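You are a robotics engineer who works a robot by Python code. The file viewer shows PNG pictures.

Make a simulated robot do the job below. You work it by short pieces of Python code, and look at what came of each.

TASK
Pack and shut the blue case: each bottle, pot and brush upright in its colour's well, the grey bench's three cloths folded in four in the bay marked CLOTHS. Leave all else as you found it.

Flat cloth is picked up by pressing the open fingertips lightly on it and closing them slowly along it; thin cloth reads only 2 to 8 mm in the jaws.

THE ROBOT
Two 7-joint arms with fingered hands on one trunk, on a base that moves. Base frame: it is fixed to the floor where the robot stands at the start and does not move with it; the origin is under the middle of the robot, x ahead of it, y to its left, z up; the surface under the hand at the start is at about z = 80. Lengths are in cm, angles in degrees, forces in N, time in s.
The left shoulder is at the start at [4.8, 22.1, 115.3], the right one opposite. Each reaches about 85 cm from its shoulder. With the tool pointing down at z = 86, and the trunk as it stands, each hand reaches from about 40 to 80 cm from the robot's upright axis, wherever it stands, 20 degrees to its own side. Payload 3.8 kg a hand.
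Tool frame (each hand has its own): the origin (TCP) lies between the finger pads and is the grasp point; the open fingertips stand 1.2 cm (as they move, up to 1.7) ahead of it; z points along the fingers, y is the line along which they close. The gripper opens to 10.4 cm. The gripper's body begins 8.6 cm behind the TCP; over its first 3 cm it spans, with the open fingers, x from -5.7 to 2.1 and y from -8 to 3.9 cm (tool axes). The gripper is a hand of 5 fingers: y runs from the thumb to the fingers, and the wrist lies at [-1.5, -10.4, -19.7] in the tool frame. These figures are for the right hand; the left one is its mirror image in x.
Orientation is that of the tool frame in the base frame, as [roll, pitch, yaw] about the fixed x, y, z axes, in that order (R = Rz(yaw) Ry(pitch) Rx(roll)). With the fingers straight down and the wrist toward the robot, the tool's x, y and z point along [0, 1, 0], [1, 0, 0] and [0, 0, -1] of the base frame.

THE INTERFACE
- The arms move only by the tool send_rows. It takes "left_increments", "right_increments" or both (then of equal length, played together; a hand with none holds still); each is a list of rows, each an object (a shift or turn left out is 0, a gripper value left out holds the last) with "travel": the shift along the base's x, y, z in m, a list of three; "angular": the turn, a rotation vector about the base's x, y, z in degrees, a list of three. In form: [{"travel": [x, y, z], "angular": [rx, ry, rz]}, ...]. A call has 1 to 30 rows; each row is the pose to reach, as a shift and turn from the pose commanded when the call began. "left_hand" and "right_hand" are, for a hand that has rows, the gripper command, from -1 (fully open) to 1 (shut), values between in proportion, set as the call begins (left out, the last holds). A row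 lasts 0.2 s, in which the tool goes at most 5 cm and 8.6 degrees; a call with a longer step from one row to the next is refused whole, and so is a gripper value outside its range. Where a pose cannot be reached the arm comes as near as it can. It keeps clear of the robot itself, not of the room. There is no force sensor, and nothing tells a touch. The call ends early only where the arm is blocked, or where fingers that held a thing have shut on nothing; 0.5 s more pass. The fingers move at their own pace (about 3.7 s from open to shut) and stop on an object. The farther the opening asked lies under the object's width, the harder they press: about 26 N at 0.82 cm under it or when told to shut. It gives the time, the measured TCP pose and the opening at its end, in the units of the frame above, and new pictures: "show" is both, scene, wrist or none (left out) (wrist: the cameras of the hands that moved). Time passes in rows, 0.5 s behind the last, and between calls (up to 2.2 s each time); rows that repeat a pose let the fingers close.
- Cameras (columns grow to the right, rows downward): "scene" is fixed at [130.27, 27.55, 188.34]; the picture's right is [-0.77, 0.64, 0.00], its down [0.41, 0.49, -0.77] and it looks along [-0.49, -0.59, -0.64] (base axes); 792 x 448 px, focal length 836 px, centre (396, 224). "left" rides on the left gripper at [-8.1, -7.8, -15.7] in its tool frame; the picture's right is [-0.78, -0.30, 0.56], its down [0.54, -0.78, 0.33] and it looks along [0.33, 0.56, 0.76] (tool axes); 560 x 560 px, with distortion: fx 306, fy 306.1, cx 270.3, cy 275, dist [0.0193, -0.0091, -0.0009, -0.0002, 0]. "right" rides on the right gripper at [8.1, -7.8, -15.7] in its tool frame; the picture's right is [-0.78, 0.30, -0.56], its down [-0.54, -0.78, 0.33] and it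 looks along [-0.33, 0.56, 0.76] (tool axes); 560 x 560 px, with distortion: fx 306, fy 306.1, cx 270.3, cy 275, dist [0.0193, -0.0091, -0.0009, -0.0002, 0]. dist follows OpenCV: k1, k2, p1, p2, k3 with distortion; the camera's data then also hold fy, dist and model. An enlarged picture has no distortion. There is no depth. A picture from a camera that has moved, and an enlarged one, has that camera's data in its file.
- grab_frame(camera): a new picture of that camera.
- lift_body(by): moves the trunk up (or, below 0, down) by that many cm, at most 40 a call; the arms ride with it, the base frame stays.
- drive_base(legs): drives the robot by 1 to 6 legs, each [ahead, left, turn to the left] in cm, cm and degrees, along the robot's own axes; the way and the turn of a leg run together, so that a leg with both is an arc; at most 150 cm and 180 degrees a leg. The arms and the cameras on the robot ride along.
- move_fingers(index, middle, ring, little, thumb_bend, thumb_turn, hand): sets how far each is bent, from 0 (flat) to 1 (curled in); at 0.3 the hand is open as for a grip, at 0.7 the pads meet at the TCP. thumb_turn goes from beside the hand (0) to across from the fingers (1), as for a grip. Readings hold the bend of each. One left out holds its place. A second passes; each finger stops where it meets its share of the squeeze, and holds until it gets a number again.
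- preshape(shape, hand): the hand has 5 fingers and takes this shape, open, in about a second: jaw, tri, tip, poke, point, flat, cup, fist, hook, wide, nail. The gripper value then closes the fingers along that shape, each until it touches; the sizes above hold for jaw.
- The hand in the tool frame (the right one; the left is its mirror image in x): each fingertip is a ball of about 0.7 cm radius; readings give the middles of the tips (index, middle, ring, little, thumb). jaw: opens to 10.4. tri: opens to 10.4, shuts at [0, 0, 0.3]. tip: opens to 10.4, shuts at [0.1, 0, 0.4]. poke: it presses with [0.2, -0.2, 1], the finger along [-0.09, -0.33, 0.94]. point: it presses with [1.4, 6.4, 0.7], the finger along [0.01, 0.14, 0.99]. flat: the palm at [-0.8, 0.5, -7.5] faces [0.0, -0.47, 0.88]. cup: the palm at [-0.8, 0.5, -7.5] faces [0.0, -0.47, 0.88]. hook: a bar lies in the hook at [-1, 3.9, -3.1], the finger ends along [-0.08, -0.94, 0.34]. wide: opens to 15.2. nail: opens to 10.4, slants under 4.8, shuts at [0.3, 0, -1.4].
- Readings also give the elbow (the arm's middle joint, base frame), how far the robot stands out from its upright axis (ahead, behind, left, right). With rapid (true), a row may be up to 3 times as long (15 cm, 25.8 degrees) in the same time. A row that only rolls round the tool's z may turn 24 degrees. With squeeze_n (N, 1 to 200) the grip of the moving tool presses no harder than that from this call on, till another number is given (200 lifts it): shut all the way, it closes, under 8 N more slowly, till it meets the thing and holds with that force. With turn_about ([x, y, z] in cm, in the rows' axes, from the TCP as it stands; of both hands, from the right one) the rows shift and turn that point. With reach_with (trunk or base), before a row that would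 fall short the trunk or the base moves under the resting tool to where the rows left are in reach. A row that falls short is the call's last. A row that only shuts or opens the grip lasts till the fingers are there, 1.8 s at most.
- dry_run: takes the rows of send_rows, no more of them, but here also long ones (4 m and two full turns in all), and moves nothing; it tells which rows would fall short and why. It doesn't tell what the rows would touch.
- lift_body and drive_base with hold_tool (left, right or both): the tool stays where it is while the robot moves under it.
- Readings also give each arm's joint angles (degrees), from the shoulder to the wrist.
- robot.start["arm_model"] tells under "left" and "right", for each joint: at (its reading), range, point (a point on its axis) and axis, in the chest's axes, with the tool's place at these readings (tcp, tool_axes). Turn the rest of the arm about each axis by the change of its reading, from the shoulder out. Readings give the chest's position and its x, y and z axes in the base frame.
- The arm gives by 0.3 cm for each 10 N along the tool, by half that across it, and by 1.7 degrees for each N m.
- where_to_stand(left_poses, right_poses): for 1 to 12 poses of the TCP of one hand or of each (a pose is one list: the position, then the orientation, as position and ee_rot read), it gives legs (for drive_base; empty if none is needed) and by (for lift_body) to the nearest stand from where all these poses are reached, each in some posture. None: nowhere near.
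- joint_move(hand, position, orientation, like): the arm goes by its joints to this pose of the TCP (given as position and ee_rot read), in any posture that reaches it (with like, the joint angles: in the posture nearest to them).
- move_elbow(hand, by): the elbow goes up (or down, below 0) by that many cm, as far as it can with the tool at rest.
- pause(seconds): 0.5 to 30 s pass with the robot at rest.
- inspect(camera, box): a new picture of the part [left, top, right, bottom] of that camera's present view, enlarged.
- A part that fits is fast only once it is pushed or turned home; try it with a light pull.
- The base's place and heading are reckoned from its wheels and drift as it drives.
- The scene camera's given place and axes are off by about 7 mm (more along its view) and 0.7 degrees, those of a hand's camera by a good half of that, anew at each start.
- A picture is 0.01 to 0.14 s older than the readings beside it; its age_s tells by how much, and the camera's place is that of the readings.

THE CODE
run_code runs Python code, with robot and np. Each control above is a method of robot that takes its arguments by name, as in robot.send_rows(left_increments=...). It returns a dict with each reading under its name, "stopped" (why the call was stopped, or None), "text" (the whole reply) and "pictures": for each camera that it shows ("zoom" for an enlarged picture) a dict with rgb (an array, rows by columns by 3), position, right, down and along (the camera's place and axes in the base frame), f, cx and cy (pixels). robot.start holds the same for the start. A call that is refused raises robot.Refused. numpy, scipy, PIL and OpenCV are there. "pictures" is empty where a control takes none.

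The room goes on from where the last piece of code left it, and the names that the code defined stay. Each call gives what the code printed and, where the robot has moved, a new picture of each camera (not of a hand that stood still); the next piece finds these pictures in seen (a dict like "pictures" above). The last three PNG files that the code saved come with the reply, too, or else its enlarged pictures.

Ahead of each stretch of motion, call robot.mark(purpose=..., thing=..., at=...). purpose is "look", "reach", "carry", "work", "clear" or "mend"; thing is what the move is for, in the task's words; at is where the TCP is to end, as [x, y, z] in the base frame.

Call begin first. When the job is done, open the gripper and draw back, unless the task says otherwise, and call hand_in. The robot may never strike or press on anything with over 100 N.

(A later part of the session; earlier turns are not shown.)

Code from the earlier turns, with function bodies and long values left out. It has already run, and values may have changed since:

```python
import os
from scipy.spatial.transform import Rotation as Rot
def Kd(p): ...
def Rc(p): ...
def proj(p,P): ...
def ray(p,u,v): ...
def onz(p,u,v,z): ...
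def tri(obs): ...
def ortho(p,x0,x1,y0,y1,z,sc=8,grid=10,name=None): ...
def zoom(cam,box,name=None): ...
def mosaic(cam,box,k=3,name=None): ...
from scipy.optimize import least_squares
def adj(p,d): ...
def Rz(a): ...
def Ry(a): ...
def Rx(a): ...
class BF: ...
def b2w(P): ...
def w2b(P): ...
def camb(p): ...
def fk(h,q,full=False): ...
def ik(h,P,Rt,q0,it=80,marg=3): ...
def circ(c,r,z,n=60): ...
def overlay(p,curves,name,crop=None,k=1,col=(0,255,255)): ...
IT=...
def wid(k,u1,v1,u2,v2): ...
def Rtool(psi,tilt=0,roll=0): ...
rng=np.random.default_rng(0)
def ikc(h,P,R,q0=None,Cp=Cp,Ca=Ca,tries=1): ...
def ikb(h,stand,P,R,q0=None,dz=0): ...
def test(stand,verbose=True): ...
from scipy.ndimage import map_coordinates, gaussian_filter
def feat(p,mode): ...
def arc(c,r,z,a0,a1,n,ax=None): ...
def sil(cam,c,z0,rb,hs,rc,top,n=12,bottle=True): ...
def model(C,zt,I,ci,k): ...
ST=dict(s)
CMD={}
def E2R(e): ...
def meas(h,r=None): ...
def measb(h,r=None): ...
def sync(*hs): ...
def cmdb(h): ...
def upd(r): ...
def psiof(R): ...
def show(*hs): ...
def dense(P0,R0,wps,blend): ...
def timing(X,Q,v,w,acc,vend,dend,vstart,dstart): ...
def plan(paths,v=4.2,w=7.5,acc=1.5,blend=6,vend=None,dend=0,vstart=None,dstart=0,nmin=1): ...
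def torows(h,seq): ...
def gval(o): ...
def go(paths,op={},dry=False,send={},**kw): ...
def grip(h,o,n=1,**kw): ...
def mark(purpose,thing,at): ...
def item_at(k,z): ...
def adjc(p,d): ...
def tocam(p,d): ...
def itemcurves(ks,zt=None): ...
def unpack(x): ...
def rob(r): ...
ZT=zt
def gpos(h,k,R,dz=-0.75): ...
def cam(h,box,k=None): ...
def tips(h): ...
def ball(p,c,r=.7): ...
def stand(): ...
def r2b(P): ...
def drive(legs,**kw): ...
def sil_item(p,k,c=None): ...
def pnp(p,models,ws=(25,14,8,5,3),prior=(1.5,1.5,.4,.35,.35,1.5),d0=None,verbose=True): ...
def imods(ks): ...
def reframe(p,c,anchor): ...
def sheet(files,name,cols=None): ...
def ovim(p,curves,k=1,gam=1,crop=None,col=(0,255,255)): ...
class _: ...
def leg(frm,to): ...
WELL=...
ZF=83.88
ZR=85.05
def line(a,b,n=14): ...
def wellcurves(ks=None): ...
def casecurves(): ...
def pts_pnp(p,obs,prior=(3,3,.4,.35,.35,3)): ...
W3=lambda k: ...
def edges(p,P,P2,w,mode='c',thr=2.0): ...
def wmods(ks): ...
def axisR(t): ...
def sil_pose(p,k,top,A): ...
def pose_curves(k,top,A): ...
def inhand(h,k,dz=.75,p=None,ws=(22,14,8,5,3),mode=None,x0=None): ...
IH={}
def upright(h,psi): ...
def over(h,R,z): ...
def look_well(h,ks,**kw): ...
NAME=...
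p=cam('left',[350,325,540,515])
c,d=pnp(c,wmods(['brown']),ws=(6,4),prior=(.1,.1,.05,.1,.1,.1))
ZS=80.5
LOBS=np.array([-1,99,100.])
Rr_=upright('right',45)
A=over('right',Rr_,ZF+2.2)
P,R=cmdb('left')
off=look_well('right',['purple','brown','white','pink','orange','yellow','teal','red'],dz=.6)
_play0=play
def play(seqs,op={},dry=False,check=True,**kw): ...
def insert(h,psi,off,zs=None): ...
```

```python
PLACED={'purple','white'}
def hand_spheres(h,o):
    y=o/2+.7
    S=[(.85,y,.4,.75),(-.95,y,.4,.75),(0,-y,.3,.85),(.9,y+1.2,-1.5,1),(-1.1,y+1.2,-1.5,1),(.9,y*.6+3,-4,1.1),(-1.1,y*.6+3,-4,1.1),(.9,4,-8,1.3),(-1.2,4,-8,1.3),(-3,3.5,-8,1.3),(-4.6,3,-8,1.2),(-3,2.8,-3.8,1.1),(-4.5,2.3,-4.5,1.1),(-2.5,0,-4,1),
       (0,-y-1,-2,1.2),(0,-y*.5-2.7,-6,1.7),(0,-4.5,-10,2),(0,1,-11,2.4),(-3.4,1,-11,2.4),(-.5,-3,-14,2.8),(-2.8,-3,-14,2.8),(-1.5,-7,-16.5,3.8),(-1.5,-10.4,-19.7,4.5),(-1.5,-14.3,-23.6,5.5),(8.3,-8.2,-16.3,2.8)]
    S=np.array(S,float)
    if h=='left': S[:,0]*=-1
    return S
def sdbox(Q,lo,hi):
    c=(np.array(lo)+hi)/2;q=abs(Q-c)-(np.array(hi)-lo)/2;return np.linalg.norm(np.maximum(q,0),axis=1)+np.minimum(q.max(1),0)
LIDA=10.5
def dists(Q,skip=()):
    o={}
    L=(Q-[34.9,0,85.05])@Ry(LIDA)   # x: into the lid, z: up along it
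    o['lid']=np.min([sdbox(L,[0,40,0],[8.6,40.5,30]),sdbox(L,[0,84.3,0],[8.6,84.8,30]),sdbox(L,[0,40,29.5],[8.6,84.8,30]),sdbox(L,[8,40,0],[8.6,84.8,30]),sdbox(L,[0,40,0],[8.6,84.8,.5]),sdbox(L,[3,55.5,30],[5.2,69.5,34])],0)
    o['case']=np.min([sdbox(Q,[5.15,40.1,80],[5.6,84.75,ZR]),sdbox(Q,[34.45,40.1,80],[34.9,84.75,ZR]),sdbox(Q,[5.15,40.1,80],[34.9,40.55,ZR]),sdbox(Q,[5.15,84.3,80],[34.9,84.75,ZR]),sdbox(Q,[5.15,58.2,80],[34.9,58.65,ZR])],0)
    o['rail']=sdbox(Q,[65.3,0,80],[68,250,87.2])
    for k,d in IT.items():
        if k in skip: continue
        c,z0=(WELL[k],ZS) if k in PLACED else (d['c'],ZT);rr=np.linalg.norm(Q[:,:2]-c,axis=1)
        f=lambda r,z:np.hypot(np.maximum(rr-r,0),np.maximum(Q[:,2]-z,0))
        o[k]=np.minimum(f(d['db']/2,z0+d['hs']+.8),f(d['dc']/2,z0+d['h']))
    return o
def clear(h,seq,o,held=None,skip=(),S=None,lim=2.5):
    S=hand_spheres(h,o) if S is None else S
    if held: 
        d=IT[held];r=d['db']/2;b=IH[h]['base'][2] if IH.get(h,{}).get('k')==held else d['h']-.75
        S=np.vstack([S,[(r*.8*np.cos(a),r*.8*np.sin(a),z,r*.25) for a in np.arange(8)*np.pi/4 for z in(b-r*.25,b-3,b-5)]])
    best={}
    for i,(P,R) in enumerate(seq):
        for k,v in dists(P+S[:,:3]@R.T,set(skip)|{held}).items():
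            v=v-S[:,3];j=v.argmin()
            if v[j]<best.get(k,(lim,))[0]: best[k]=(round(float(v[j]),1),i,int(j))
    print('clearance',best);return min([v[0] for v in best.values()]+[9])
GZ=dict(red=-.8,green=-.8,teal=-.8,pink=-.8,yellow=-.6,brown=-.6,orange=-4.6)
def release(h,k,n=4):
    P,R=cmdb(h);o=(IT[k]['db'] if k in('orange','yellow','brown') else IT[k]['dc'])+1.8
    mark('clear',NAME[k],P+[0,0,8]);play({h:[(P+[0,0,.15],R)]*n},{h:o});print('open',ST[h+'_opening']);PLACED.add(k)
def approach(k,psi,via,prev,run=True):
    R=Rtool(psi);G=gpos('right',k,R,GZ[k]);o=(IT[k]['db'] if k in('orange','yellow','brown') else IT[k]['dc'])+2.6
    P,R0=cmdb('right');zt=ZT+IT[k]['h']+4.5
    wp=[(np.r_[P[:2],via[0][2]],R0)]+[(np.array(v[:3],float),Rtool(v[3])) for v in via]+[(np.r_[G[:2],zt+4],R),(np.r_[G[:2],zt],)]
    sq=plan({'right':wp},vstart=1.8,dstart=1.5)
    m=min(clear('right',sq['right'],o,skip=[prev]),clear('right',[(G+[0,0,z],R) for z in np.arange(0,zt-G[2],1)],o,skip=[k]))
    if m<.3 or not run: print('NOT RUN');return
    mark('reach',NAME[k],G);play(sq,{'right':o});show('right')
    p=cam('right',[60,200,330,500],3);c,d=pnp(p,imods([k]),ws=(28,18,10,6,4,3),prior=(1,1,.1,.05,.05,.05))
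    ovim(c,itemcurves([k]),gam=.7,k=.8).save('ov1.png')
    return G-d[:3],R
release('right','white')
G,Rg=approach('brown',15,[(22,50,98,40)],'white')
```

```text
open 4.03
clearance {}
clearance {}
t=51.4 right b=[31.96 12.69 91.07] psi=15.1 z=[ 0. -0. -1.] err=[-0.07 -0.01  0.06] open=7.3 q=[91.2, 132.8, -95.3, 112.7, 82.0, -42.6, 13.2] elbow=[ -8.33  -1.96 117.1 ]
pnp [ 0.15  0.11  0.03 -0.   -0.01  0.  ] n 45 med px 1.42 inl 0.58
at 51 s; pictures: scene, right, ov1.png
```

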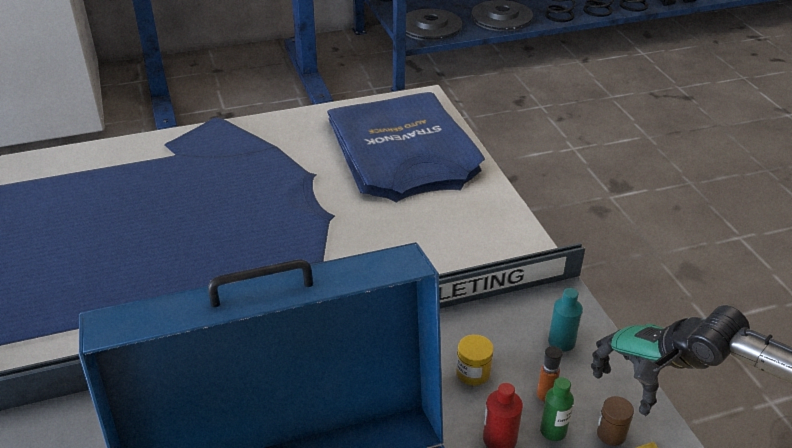

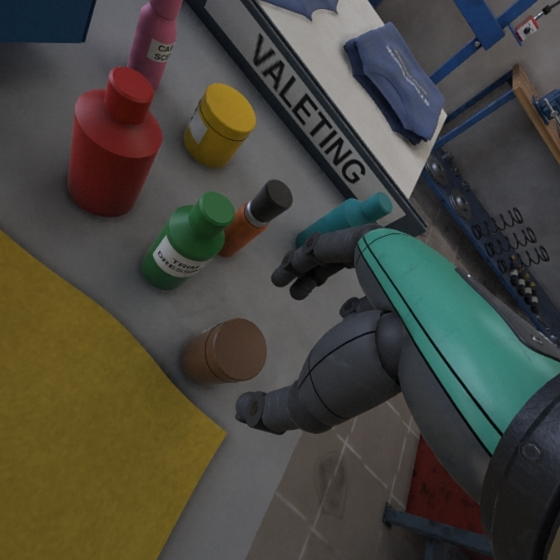

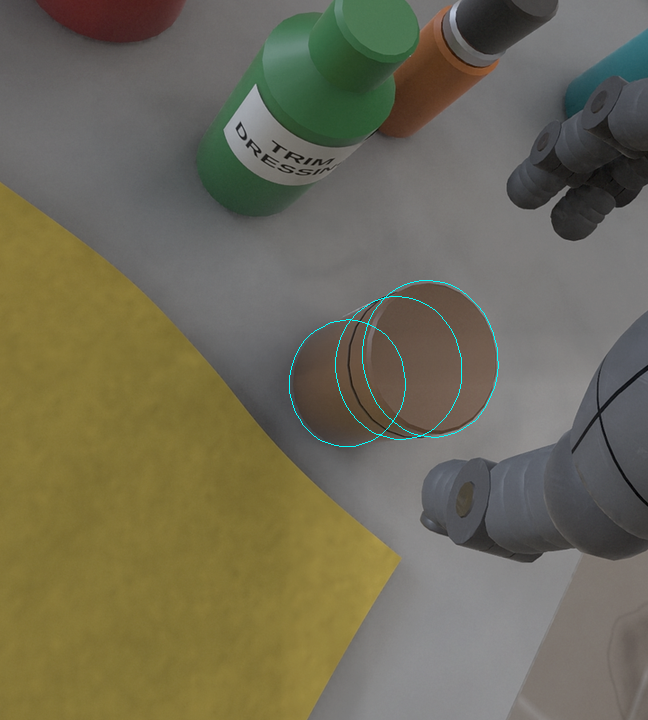

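```python
OFFR=np.array([.2,.15,.15])
def take(k,G,R,via,psi,ks,sq_n=12,zc=95.,run=True):
    h='right';wide=k in('orange','yellow','brown');w=IT[k]['db'] if wide else IT[k]['dc']
    if G is not None:
        mark('reach',NAME[k],G)
        go({h:[(G+[0,0,3],R),(G,)]},{h:w+2.2},v=2.5,vend=1.2,dend=2,blend=1.5)
        r=grip(h,0,1,squeeze_n=sq_n);print('grip',r['right_opening'],r['right_fingertips'])
        if not w-1.5<r['right_opening']<w+.4: raise RuntimeError('odd opening')
        inhand(h,k,dz=-GZ[k]-.1)
    P,R=cmdb(h);b=IH[h]['base'][2];Rw_=upright(h,psi);A=over(h,Rw_,ZF+2.2)-OFFR
    z0=via[0][2]
    wp=[(np.r_[P[:2],z0+b],R)]+[(np.array([v[0],v[1],v[2]+b]),Rtool(v[3])) for v in via]+[(np.r_[A[:2],via[-1][2]+b],Rw_),(A,)]
    sq=plan({h:wp},vstart=1.5,dstart=1.5,vend=1.6,dend=1,blend=5)
    m=clear(h,sq[h],w,held=k);m2=clear(h,[(over(h,Rw_,z),Rw_) for z in(ZS,ZS+2)],w+2,skip=[k])
    if min(m,m2)<.2 or not run: print('NOT RUN');return
    mark('carry',NAME[k],over(h,Rw_,ZS));play(sq);show(h)
    return look_well(h,ks,dz=-GZ[k]-.1)
off=take('brown',G,Rg,[(20,20,90,25),(12,48,90,55)],62,['brown','purple','pink','yellow','orange','teal'])
```

```text
grip 3.76 [[0.89, 2.42, 0.43], [-0.88, 2.4, 0.35], [-2.45, -0.72, -6.02], [-3.65, -0.61, -6.66], [-0.03, -2.85, 0.33]]
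inhand brown: top(tool) [-0.11 -0.13 -0.44] base(tool) [-0.04 -0.33  6.03] tilt 1.8 n 47 med 0.42
clearance {'case': (2.4, 19, 40)}
clearance {'case': (0.6, 0, 2), 'purple': (0.8, 0, 3), 'white': (2.4, 0, 12)}
Traceback (most recent call last):
  File "code34", line 19, in <module>
    off=take('brown',G,Rg,[(20,20,90,25),(12,48,90,55)],62,['brown','purple','pink','yellow','orange','teal'])
  File "code34", line 17, in take
    mark('carry',NAME[k],over(h,Rw_,ZS));play(sq);show(h)
                                         ~~~~^^^^
  File "code32", line 10, in play
    if 'every row is in reach' not in t: raise RuntimeError('not moved: '+t[:900])
                                         ^^^^^^^^^^^^^^^^^^^^^^^^^^^^^^^^^^^^^^^^^
RuntimeError: not moved: right hand would fall short: row 7, 8, 9, 10, 11, 12, 13, 14, 15, 16, 17, 18, 19, 20 (row 7: joint 2 at its end (1 is at the shoulder); short by 2.4 cm and 2.0 degrees; another posture of the arm reaches the last pose; with reach_with the robot looks for a place from which the rows are in reach)
right fingertips at the last pose, as now bent (base frame): [[110.6, -11.9, 91.6], [109.3, -13.1, 91.7], [106.0, -11.6, 98.0], [105.1, -12.4, 98.6], [106.4, -8.5, 91.6]]
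at 55 s; pictures: scene, right, 202_zoom.png, 203_zoom.png, 204_zoom.png
```

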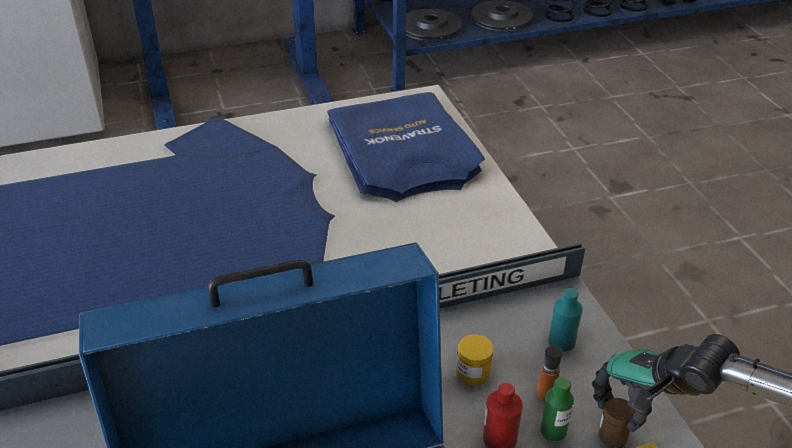

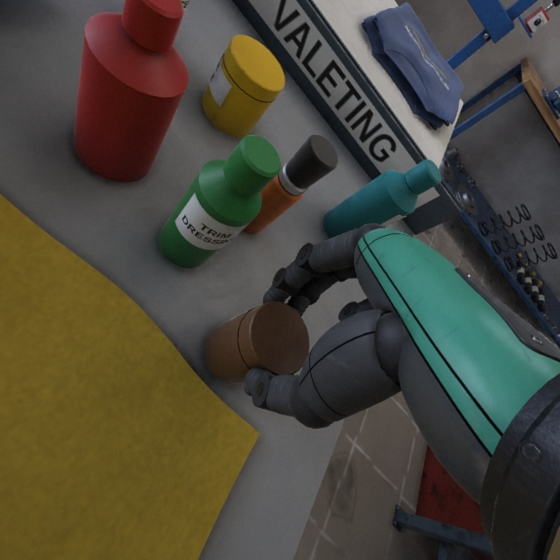

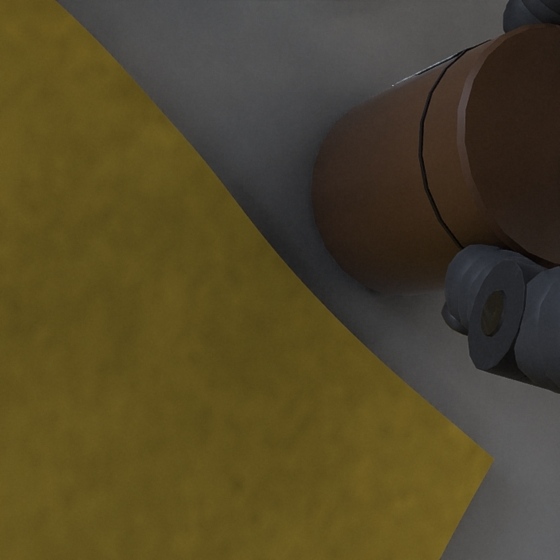

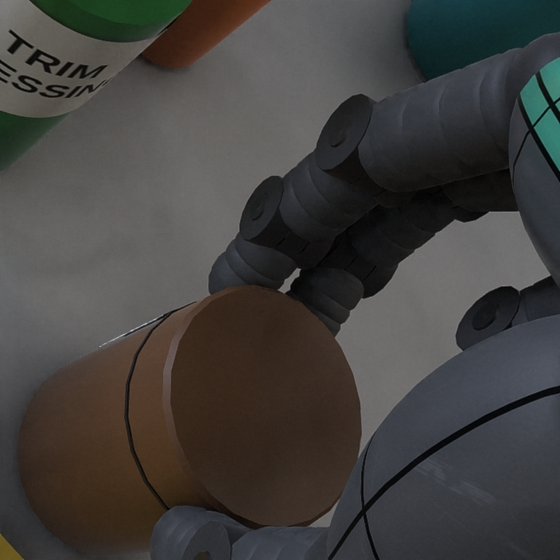

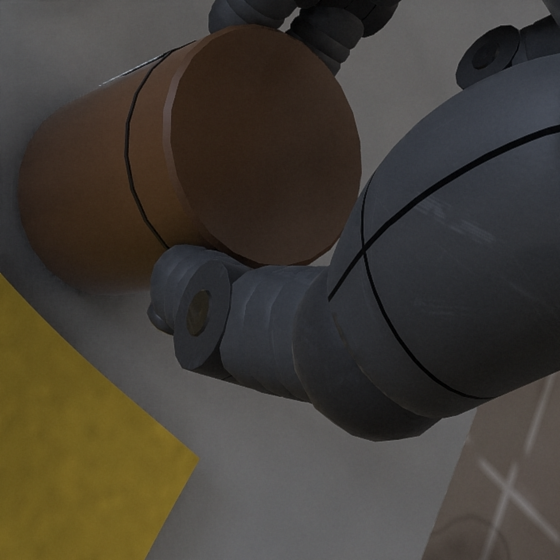

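```python
off=take('brown',None,None,[(29,28,94,25),(20,52,92,45)],55,['brown','purple','pink','yellow','orange','teal'])
```

```text
clearance {'case': (2.4, 20, 40)}
clearance {'case': (0.7, 0, 2), 'purple': (1.2, 0, 3), 'white': (2.5, 0, 12)}
t=59.3 right b=[10.03 62.95 92.  ] psi=54.8 z=[ 0.03  0.02 -1.  ] err=[0.02 0.04 0.04] open=3.69 q=[81.1, 58.6, -80.7, 130.7, 45.5, -74.3, 65.1] elbow=[ 16.35  22.35 110.89]
pnp [ 0.16  0.12  0.16 -0.3  -0.1  -0.11] n 225 med px 0.21 inl 1.0
inhand brown: top(tool) [-0.01 -0.2  -0.62] base(tool) [ 0.09 -0.24  5.85] tilt 1.0 n 53 med 0.71
base true [10.17 62.9  86.32] well [10.28 62.92] off [-0.11 -0.02] lean [-0.62 -0.92]
at 59 s; pictures: scene, right, ov1.png
```

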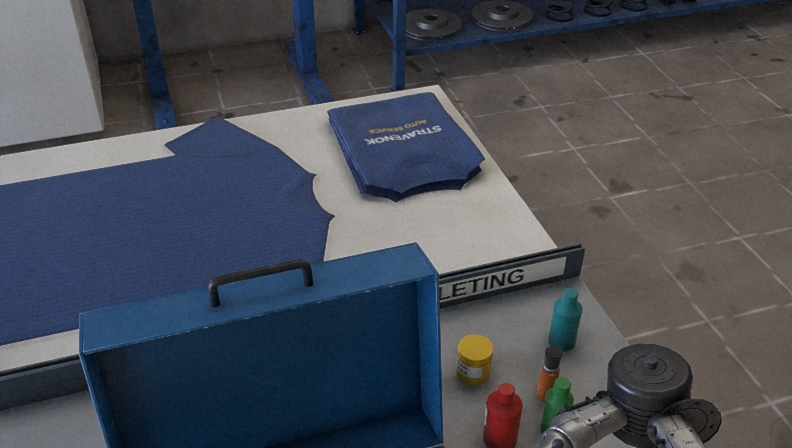

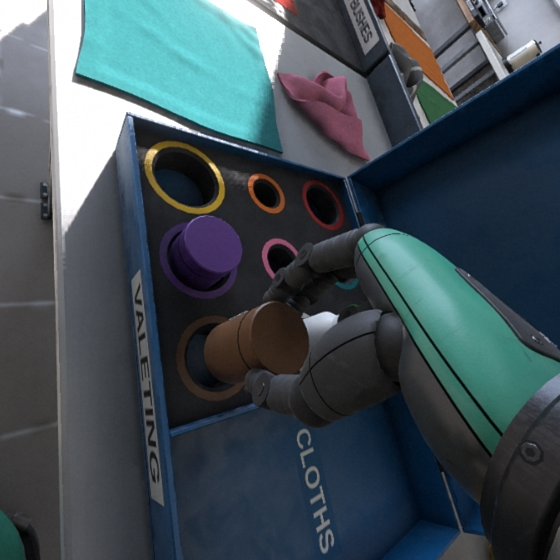

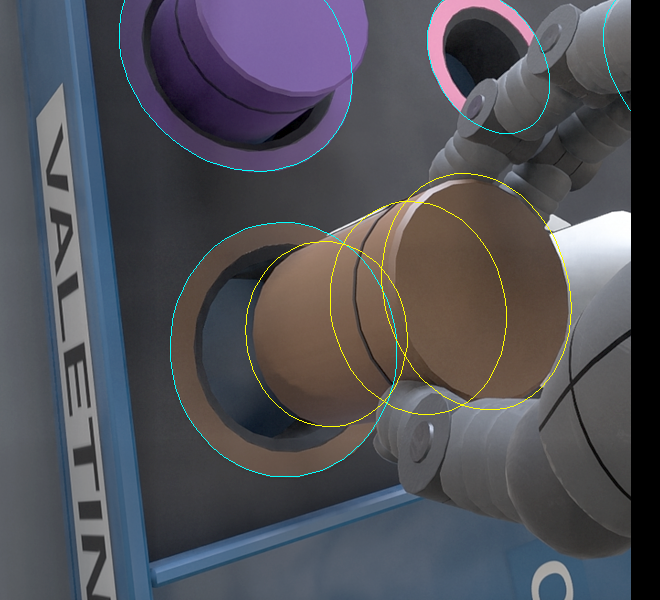

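```python
IT['brown']['h']=6.35
off=look_well('right',['brown','purple','pink','yellow','orange'],dz=.6)
insert('right',55,off)
def seated(c,k,ws=(14,9,6,4,3)):
    d=IT[k];x=np.zeros(3)
    def mod(x):
        cc=WELL[k]+x[:2];a=np.arctan2(*(c['position'][:2]-cc)[::-1]);return arc(cc,d['dc']/2-.08,ZS+d['h']+x[2]-.05,a+1.4,a+2*np.pi-1.4,30)
    for w in ws:
        e,n,ok=edges(c,*mod(x),w,'i');x=least_squares(lambda x:np.r_[.7*rob(((proj(c,mod(x)[0])-e)*n).sum(1)[ok]/max(1,w/4)),x/[.08,.08,1]],x).x
    print('seated',k,x,ok.sum())
p=cam('right',[60,60,330,460],3);c,d=pnp(p,wmods(['purple','yellow','orange','red','brown']),ws=(20,14,9,6,4,3),prior=(1,1,.4,.35,.35,.5))
seated(c,'purple');seated(c,'brown')
ovim(c,[circ(WELL[k],IT[k]['dc']/2,ZS+IT[k]['h']) for k in('purple','brown')],gam=.7,k=.7).save('ov1.png')
```

```text
pnp [ 0.17  0.11  0.15 -0.28 -0.09 -0.1 ] n 224 med px 0.2 inl 0.99
inhand brown: top(tool) [-0.01 -0.21 -0.64] base(tool) [ 0.15 -0.28  5.7 ] tilt 1.6 n 49 med 0.46
base true [10.09 62.91 86.46] well [10.28 62.92] off [-0.19 -0.01] lean [ 0.02 -1.11]
t=61.4 right b=[10.16 63.15 86.54] psi=54.9 z=[ 0.03  0.   -1.  ] err=[0.06 0.02 0.5 ] open=3.8 q=[75.1, 56.8, -84.1, 127.1, 37.3, -70.4, 66.5] elbow=[ 15.95  22.83 108.7 ]
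[[0.86, 2.33, 0.39], [-0.87, 2.37, 0.36], [-2.51, -0.49, -6.59], [-3.67, -0.46, -7.14], [0.02, -2.98, 0.28]]
pnp [ 0.19  0.12  0.1  -0.25 -0.1  -0.15] n 178 med px 0.22 inl 0.98
seated purple [-0.07  0.13  0.2 ] 30
seated brown [0.04 0.01 0.49] 27
at 61 s; pictures: scene, right, ov1.png
```

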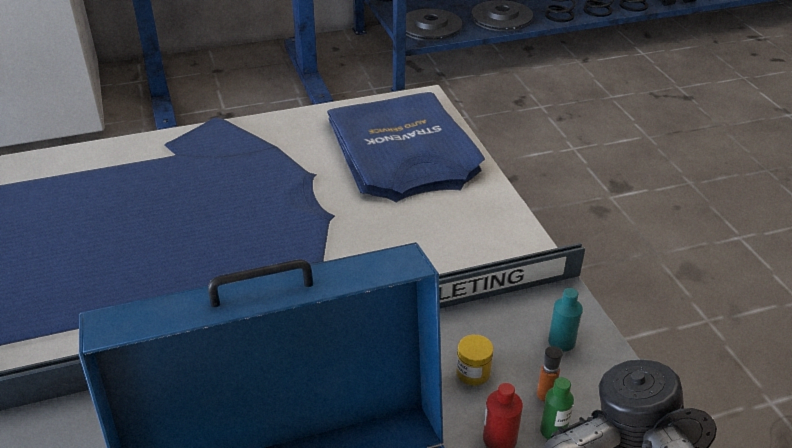

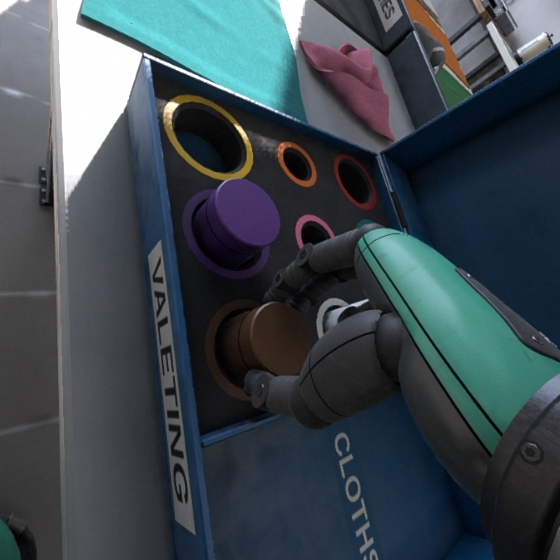

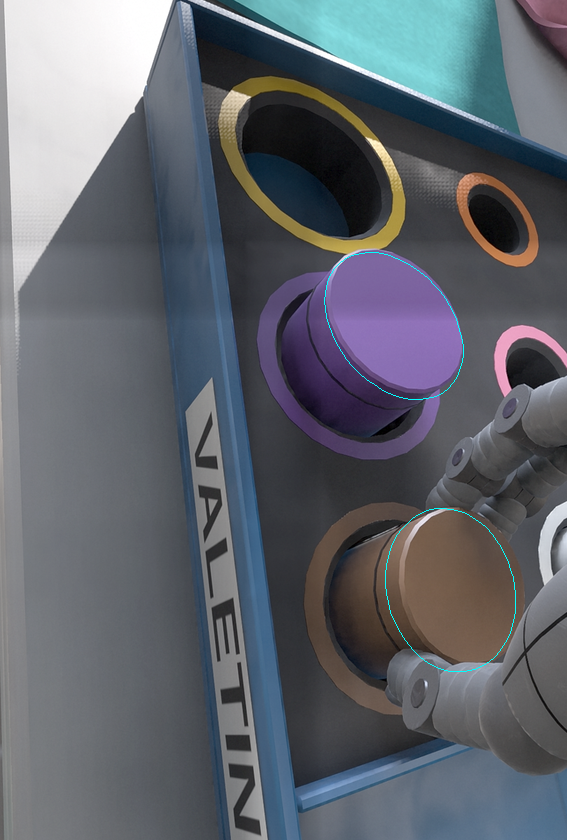

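```python
ZS=80.65;IT['brown']['h']=6.5
P,R=cmdb('right');CMD['right']=(b2w(P),CMD['right'][1])
def release(h,k,n=3):
    P,R=cmdb(h);o=(IT[k]['db'] if k in('orange','yellow','brown') else IT[k]['dc'])+1.6
    mark('clear',NAME[k],P+[0,0,8]);play({h:[(P+[0,0,max(.1,measb(h)[0][2]-P[2])],R)]+[(P+[0,0,max(.1,measb(h)[0][2]-P[2])],R)]*(n-1)},{h:o});print('open',ST[h+'_opening']);PLACED.add(k)
release('right','brown',4)
G,Rg=approach('yellow',20,[(22,48,97,42),(32,29,99,25)],'brown')
```

```text
open 6.04
clearance {'case': (1.3, 0, 2), 'purple': (1.1, 0, 0)}
clearance {}
t=67.2 right b=[50.2  28.6  90.89] psi=19.9 z=[ 0. -0. -1.] err=[-0.05 -0.05  0.  ] open=8.36 q=[78.5, 86.7, -77.5, 73.1, 81.8, -47.1, 14.8] elbow=[ 11.28   9.62 114.49]
pnp [-0.31  0.37  0.04 -0.   -0.    0.  ] n 26 med px 0.7 inl 0.69
at 67 s; pictures: scene, right, ov1.png
```

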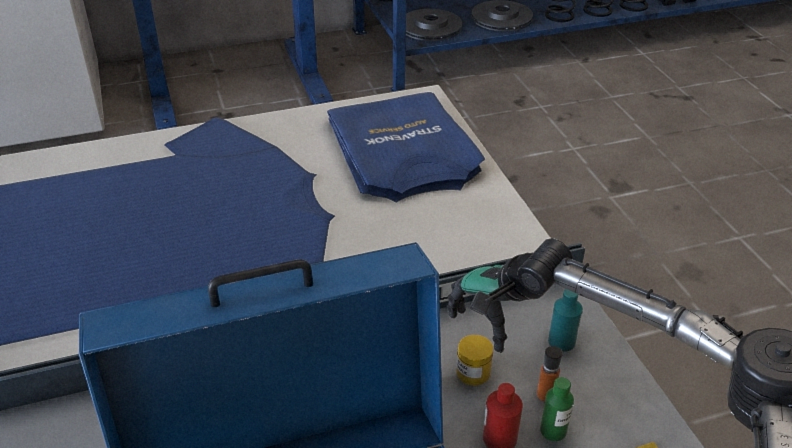

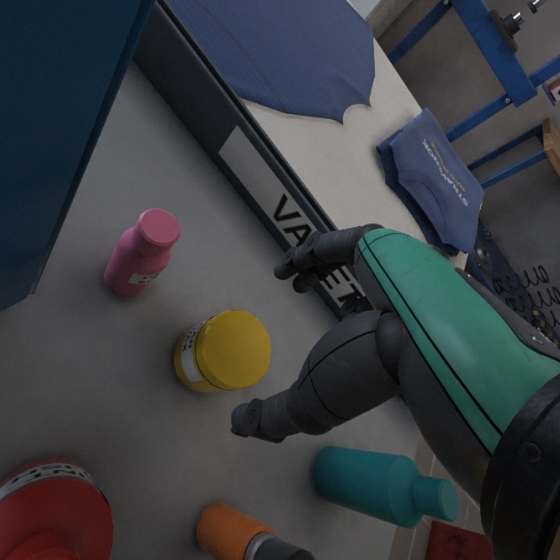

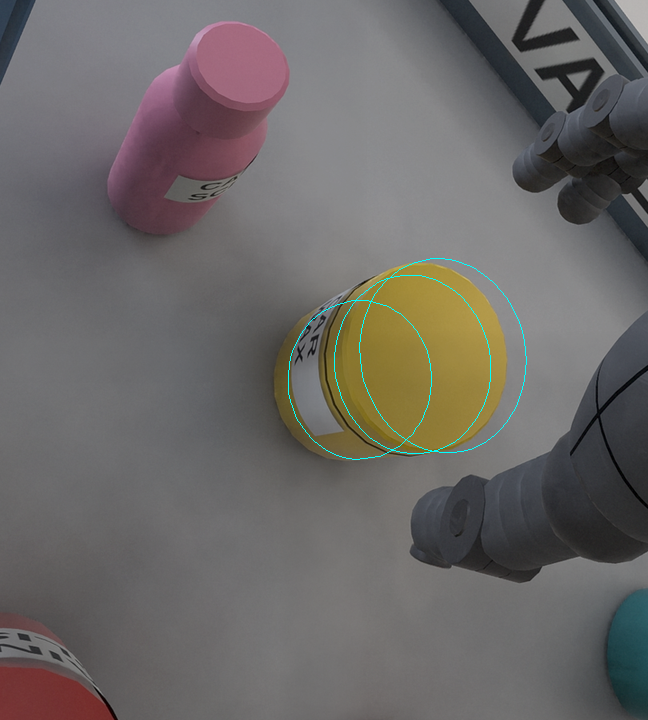

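```python
def score(p,P,P2,mode='c'):
    uv=proj(p,P);t=proj(p,P2)-uv;t/=np.linalg.norm(t,axis=1,keepdims=True)+1e-9;n=np.stack([t[:,1],-t[:,0]],1);F=feat(p,mode)
    g=lambda Q:np.stack([map_coordinates(F[...,c],[Q[:,1],Q[:,0]],order=1,mode='nearest') for c in range(3)],1)
    uv=np.nan_to_num(uv);n=np.nan_to_num(n)
    return np.sqrt(np.minimum(np.linalg.norm(g(uv+3*n)-g(uv-3*n),axis=1),60)).mean()
def find(k,R):
    p=cam('right',[60,200,330,500],3);g=np.arange(-.9,.91,.075)
    best=max((score(p,*sil_item(p,k,IT[k]['c']-[a,b])),a,b) for a in g for b in g)
    c,d=pnp(p,imods([k]),ws=(5,4,3),prior=(1,1,.15,.05,.05,.05),d0=[best[1],best[2],0,0,0,0])
    ovim(c,itemcurves([k]),gam=.7,k=.7).save('ov1.png')
    return gpos('right',k,R,GZ[k])-d[:3],R
def approach(k,psi,via,prev,run=True):
    R=Rtool(psi);G=gpos('right',k,R,GZ[k]);o=(IT[k]['db'] if k in('orange','yellow','brown') else IT[k]['dc'])+2.6
    P,R0=cmdb('right');zt=ZT+IT[k]['h']+4.5
    wp=[(np.r_[P[:2],via[0][2]],R0)]+[(np.array(v[:3],float),Rtool(v[3])) for v in via]+[(np.r_[G[:2],max(zt+3,via[-1][2])],R),(np.r_[G[:2],zt],)]
    sq=plan({'right':wp},vstart=1.8,dstart=1.5)
    m=min(clear('right',sq['right'],o,skip=[prev]),clear('right',[(G+[0,0,z],R) for z in np.arange(0,zt-G[2],1)],o,skip=[k]))
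    if m<.3 or not run: print('NOT RUN');return None,None
    mark('reach',NAME[k],G);play(sq,{'right':o});show('right')
    return find(k,R)
G,Rg=find('yellow',Rg)
```

```text
pnp [ 0.17 -0.07  0.1  -0.01 -0.   -0.  ] n 41 med px 0.42 inl 0.9
at 67 s; pictures: ov1.png
```

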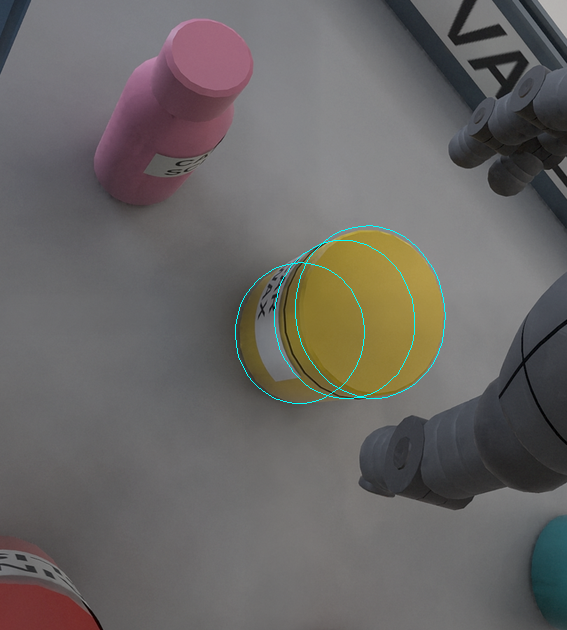

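```python
_inh=inhand
def inhand(h,k,dz=.75,p=None,**kw):
    P,R=measb(h);p=p or cam(h,[150,260,330,420] if h=='right' else [210,260,390,420],3)
    t0=P+R@np.array([0,-.15,-dz]);pose=lambda x:(t0+x[:3],axisR(x[3:])@R@np.diag([1,-1,-1.]))
    sg=np.array([.17,.17,.15,2.5,2.5]);mode='i' if k in('white',) else 'c'
    f=lambda x:score(p,*sil_pose(p,k,*pose(x)),mode)-.035*((x/sg)**2).sum()
    X=rng.normal(size=(500,5))*sg;X[0]=0;sc=np.array([f(x) for x in X])
    for s_ in(.35,.15):
        b=X[np.argsort(-sc)[:6]];X=np.vstack([b]+[x+rng.normal(size=(30,5))*sg*s_ for x in b]);sc=np.array([f(x) for x in X])
    return _inh(h,k,dz,p,ws=(5,4,3),x0=X[sc.argmax()])
def take(k,G,R,via,psi,ks,sq_n=12,run=True,other=None):
    h='right';wide=k in('orange','yellow','brown');w=IT[k]['db'] if wide else IT[k]['dc']
    if G is not None:
        mark('reach',NAME[k],G)
        go({h:[(G+[0,0,3],R),(G,)]},{h:w+2.2},v=2.5,vend=1.2,dend=2,blend=1.5)
        r=grip(h,0,1,squeeze_n=sq_n);print('grip',r['right_opening'],r['right_fingertips'])
        inhand(h,k,dz=-GZ[k]-.1);IH[h]['im'].save('ov1.png')
        if not w-1.5<r['right_opening']<w+.4: raise RuntimeError('odd opening')
    P,R=cmdb(h);b=IH[h]['base'][2];Rw_=upright(h,psi);A=over(h,Rw_,ZF+2.2)-OFFR
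    wp=[(np.r_[P[:2],via[0][2]+b],R)]+[(np.array([v[0],v[1],v[2]+b]),Rtool(v[3])) for v in via]+[(np.r_[A[:2],via[-1][2]+b],Rw_),(A,)]
    sq=plan({h:wp,**(other or {})},vstart=1.5,dstart=1.5,vend=1.6,dend=1,blend=5)
    m=clear(h,sq[h],w,held=k);m2=clear(h,[(over(h,Rw_,z),Rw_) for z in(ZS,ZS+2)],w+1.8,skip=[k])
    if min(m,m2)<.2 or not run: print('NOT RUN');return
    mark('carry',NAME[k],over(h,Rw_,ZS));play(sq);show(h)
    return look_well(h,ks,dz=-GZ[k]-.1)
off=take('yellow',G,Rg,[(31,29,95,25),(14,58,94,42)],45,['yellow','purple','orange','red'],other={'left':[([-8,106,104],Rtool(38))]})
```

```text
grip 4.98 [[0.87, 3.17, 0.43], [-0.9, 3.28, 0.46], [-2.47, -0.83, -6.04], [-3.62, -0.67, -6.61], [0.0, -3.4, 0.34]]
inhand yellow: top(tool) [-0.05 -0.1  -0.51] base(tool) [-0.01 -0.1   5.84] tilt 0.3 n 47 med 0.62
clearance {'case': (1.7, 25, 28)}
clearance {'case': (0.3, 0, 0)}
t=76.3 right b=[10.15 80.17 91.81] psi=44.9 z=[ 0.  0. -1.] err=[ 0.04 -0.05  0.04] open=4.94 q=[86.2, 22.9, -82.7, 91.7, 44.8, -79.0, 69.9] elbow=[ 13.45  40.23 110.31]
pnp [ 0.37  0.11  0.12 -0.01  0.08 -0.1 ] n 91 med px 0.26 inl 0.97
inhand yellow: top(tool) [ 0.1  -0.16 -0.62] base(tool) [ 0.04 -0.15  5.73] tilt 0.6 n 48 med 1.02
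base true [10.38 80.21 86.18] well [10.28 80.17] off [0.1  0.04] lean [-0.64  0.1 ]
at 76 s; pictures: scene, right, left, ov1.png
```

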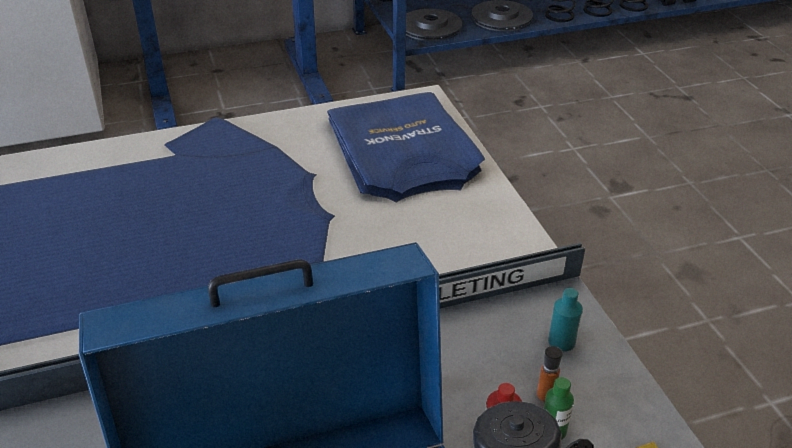

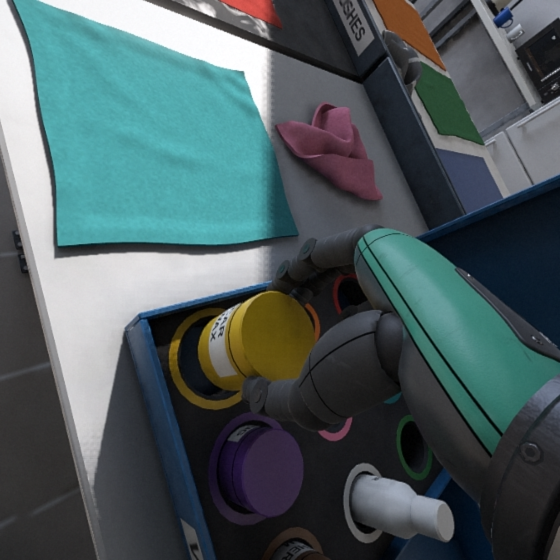

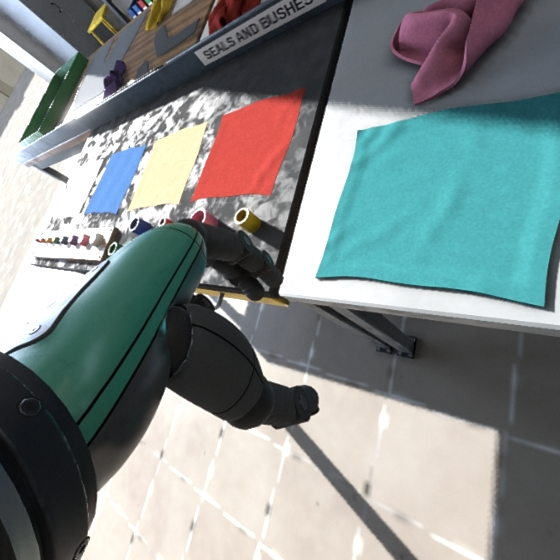

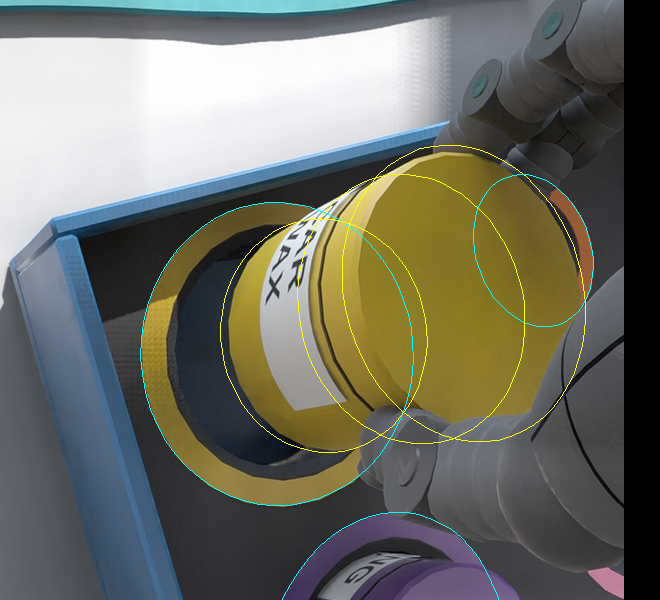

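```python
def put(k,psi,off):
    insert('right',psi,off);e=(meas('right')[0]-CMD['right'][0])
    b0=IH['right']['base'].copy();inhand('right',k,dz=-GZ[k]-.1);IH['right']['im'].save('ov0.png')
    if abs(e[2])>.7 or np.linalg.norm(e[:2])>.4 or np.linalg.norm(IH['right']['base']-b0)>.7: raise RuntimeError('not seated as expected')
    release('right',k,4)
put('yellow',45,off+[.07,-.07,0])
G,Rg=approach('orange',60,[(20,62,97,45),(28,34,98,50)],'yellow')
```

```text
t=78.2 right b=[10.02 80.23 86.59] psi=44.9 z=[-0.    0.01 -1.  ] err=[0.04 0.01 0.31] open=4.94 q=[82.3, 22.6, -85.9, 89.7, 40.8, -74.0, 72.3] elbow=[ 13.06  40.08 108.09]
[[0.84, 3.08, 0.4], [-0.9, 3.28, 0.46], [-2.66, -0.44, -6.49], [-3.7, -0.57, -7.07], [0.0, -3.4, 0.34]]
inhand yellow: top(tool) [-0.01 -0.17 -0.6 ] base(tool) [ 0.03 -0.17  5.75] tilt 0.4 n 36 med 0.54
open 7.37
clearance {'case': (1.7, 0, 0)}
clearance {}
t=84.2 right b=[42.07 19.03 95.01] psi=59.8 z=[-0.  0. -1.] err=[-0.02 -0.    0.05] open=5.59 q=[90.7, 102.7, -86.4, 72.6, 121.4, -62.8, -53.1] elbow=[  5.62   3.86 116.1 ]
pnp [ 0.03  0.18  0.29  0.   -0.    0.  ] n 47 med px 0.66 inl 0.89
at 84 s; pictures: scene, right, ov0.png, ov1.png
```

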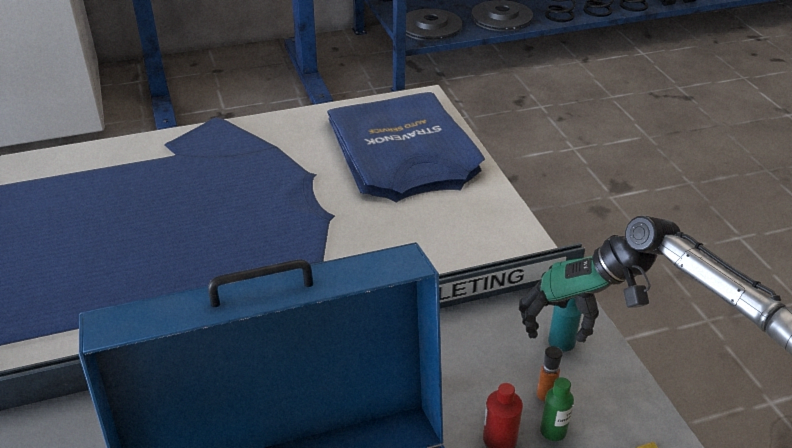

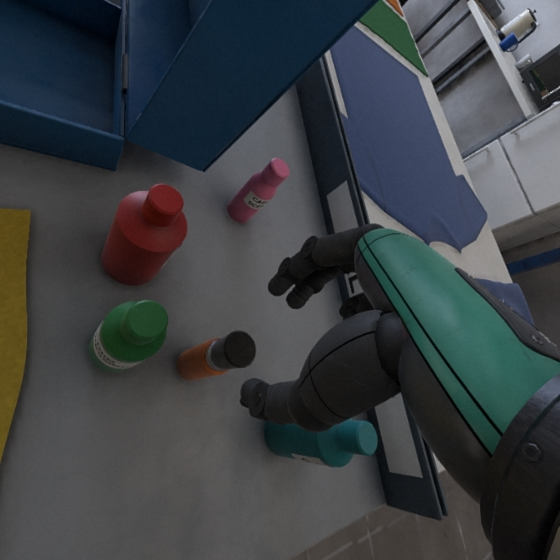

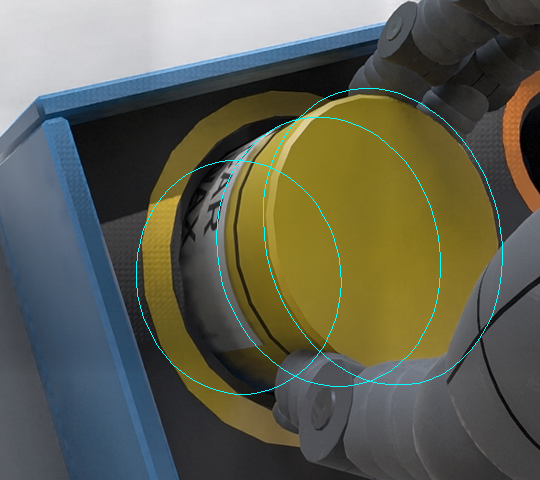

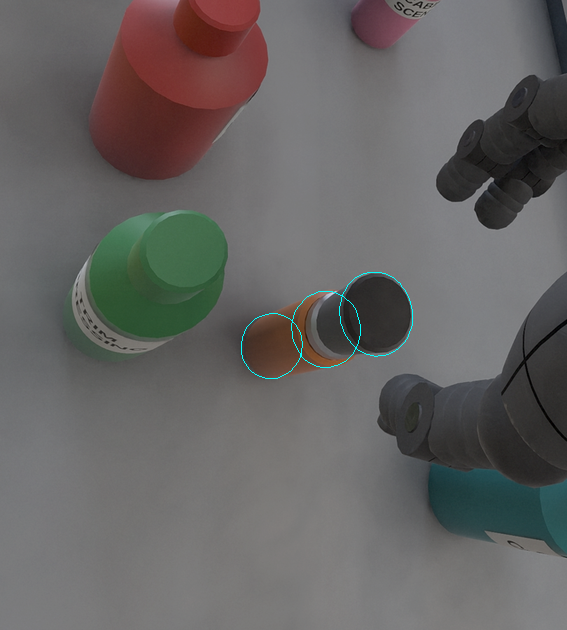

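```python
G=G-Rg@np.array([.15,0,0])
off=take('orange',G,Rg,[(30,33,94.5,52),(20,62,93.5,45)],45,['yellow','purple','orange','pink','red','white'],sq_n=10)
```

```text
grip 2.09 [[1.05, 1.52, 0.42], [-0.86, 1.47, 0.32], [-2.51, -0.69, -5.95], [-3.64, -0.73, -6.62], [-0.07, -2.21, 0.28]]
inhand orange: top(tool) [ 0.08 -0.09 -4.47] base(tool) [-0.03 -0.18  5.95] tilt 0.8 n 42 med 0.31
clearance {'white': (2.4, 16, 40)}
clearance {'case': (1.0, 0, 0)}
t=93.1 right b=[19.8  80.07 91.92] psi=45.2 z=[-0.    0.02 -1.  ] err=[0.01 0.1  0.04] open=2.01 q=[86.4, 27.1, -80.5, 80.2, 49.3, -69.2, 56.7] elbow=[ 14.44  38.37 110.7 ]
pnp [ 0.31  0.12  0.1  -0.08 -0.07 -0.13] n 175 med px 0.35 inl 0.99
inhand orange: top(tool) [ 0.19 -0.01 -4.6 ] base(tool) [ 0.03 -0.25  5.82] tilt 1.6 n 41 med 0.68
base true [19.92 80.07 86.22] well [19.98 80.17] off [-0.06 -0.1 ] lean [0.34 0.67]
at 93 s; pictures: scene, right, ov1.png
```

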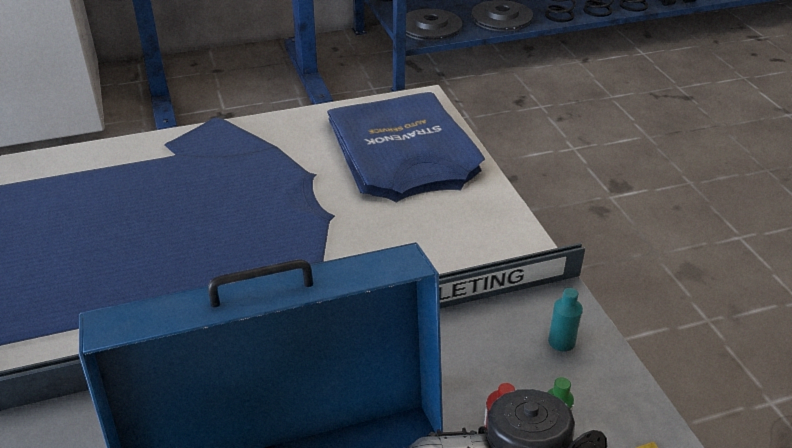

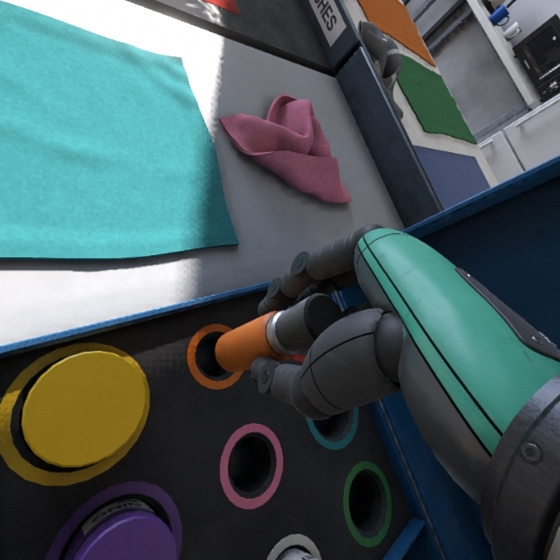

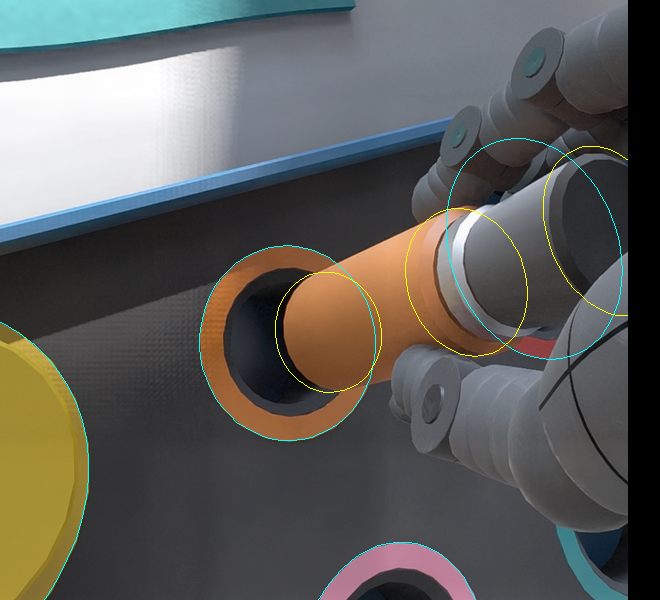

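```python
put('orange',45,off+[.06,-.06,0]);os.remove('ov0.png')
G,Rg=approach('red',30,[(22,60,97,42),(30,36,99,32)],'orange')
```

```text
t=95.1 right b=[19.78 80.19 86.46] psi=45.2 z=[ 0.01  0.02 -1.  ] err=[ 0.01 -0.03  0.11] open=2.01 q=[81.3, 26.2, -82.2, 78.2, 43.9, -64.3, 59.0] elbow=[ 13.82  38.34 108.12]
[[0.93, 1.64, 0.4], [-0.95, 1.47, 0.34], [-2.5, -0.53, -6.54], [-3.62, -0.53, -7.12], [-0.07, -2.21, 0.28]]
inhand orange: top(tool) [ 0.12  0.01 -4.53] base(tool) [-0.67  0.66  5.84] tilt 5.7 n 36 med 0.52
Traceback (most recent call last):
  File "code42", line 2, in <module>
    put('orange',45,off+[.06,-.06,0]);os.remove('ov0.png')
    ~~~^^^^^^^^^^^^^^^^^^^^^^^^^^^^^^
  File "code40", line 5, in put
    if abs(e[2])>.7 or np.linalg.norm(e[:2])>.4 or np.linalg.norm(IH['right']['base']-b0)>.7: raise RuntimeError('not seated as expected')
                                                                                              ^^^^^^^^^^^^^^^^^^^^^^^^^^^^^^^^^^^^^^^^^^^^
RuntimeError: not seated as expected
at 95 s; pictures: scene, right, ov0.png
```

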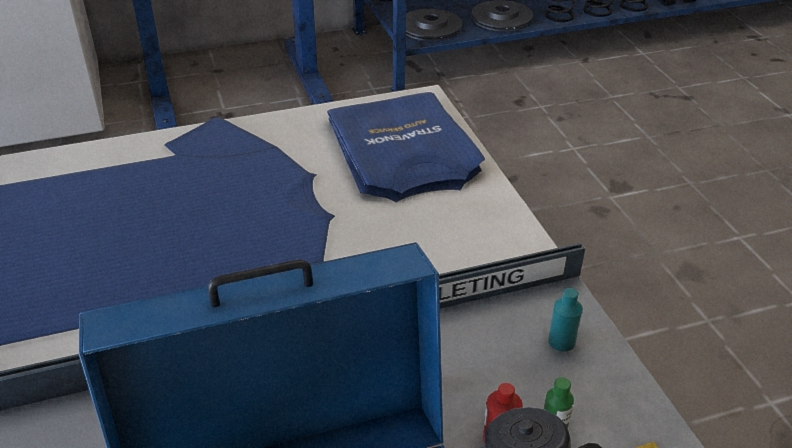

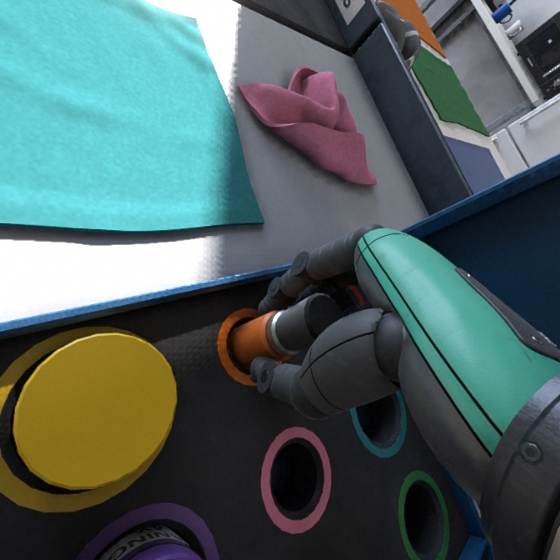

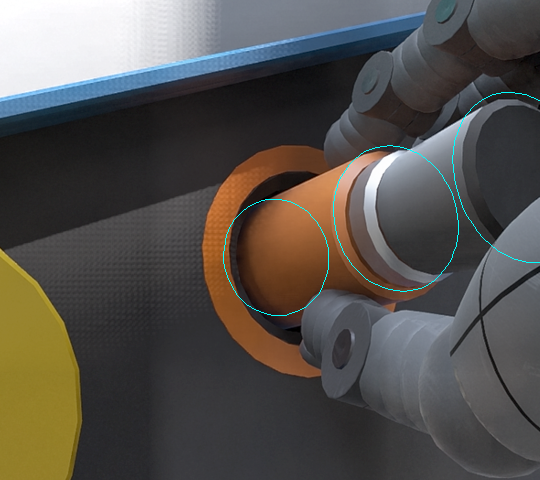

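```python
def put(k,psi,off):
    insert('right',psi,off);e=(meas('right')[0]-CMD['right'][0])
    p=cam('right',[150,260,330,420],3);P,R=measb('right');a=R@(IH['right']['top']-IH['right']['base']);a/=np.linalg.norm(a)
    ovim(p,pose_curves(k,P+R@IH['right']['top'],Rot.from_rotvec(np.cross([0,0,1.],a)).as_matrix()),gam=.75,k=.8).save('ov0.png')
    top=P+R@IH['right']['top'];A_=Rot.from_rotvec(np.cross([0,0,1.],a)).as_matrix();Pm,P2=sil_pose(p,k,top,A_)
    e_,n,ok=edges(p,Pm[-16:],P2[-16:],12,'i');dev=np.median(abs(((proj(p,Pm[-16:])-e_)*n).sum(1))[ok]);print('cap moved px',round(dev,1))
    if abs(e[2])>.7 or np.linalg.norm(e[:2])>.4 or dev>9: raise RuntimeError('not seated as expected')
    release('right',k,4)
release('right','orange',4)
G,Rg=approach('red',30,[(22,60,97,42),(30,36,99,32)],'orange')
```

```text
open 4.37
clearance {'case': (1.7, 0, 0), 'lid': (2.5, 14, 6)}
clearance {}
t=100.7 right b=[36.52 29.69 96.53] psi=30.1 z=[ 0.01  0.   -1.  ] err=[-0.06  0.02  0.05] open=5.17 q=[83.8, 109.7, -78.4, 109.8, 82.2, -51.3, 19.2] elbow=[  2.88   2.   117.69]
pnp [ 0.15  0.04  0.1  -0.01 -0.01 -0.  ] n 45 med px 0.68 inl 0.76
at 101 s; pictures: scene, right, ov1.png
```

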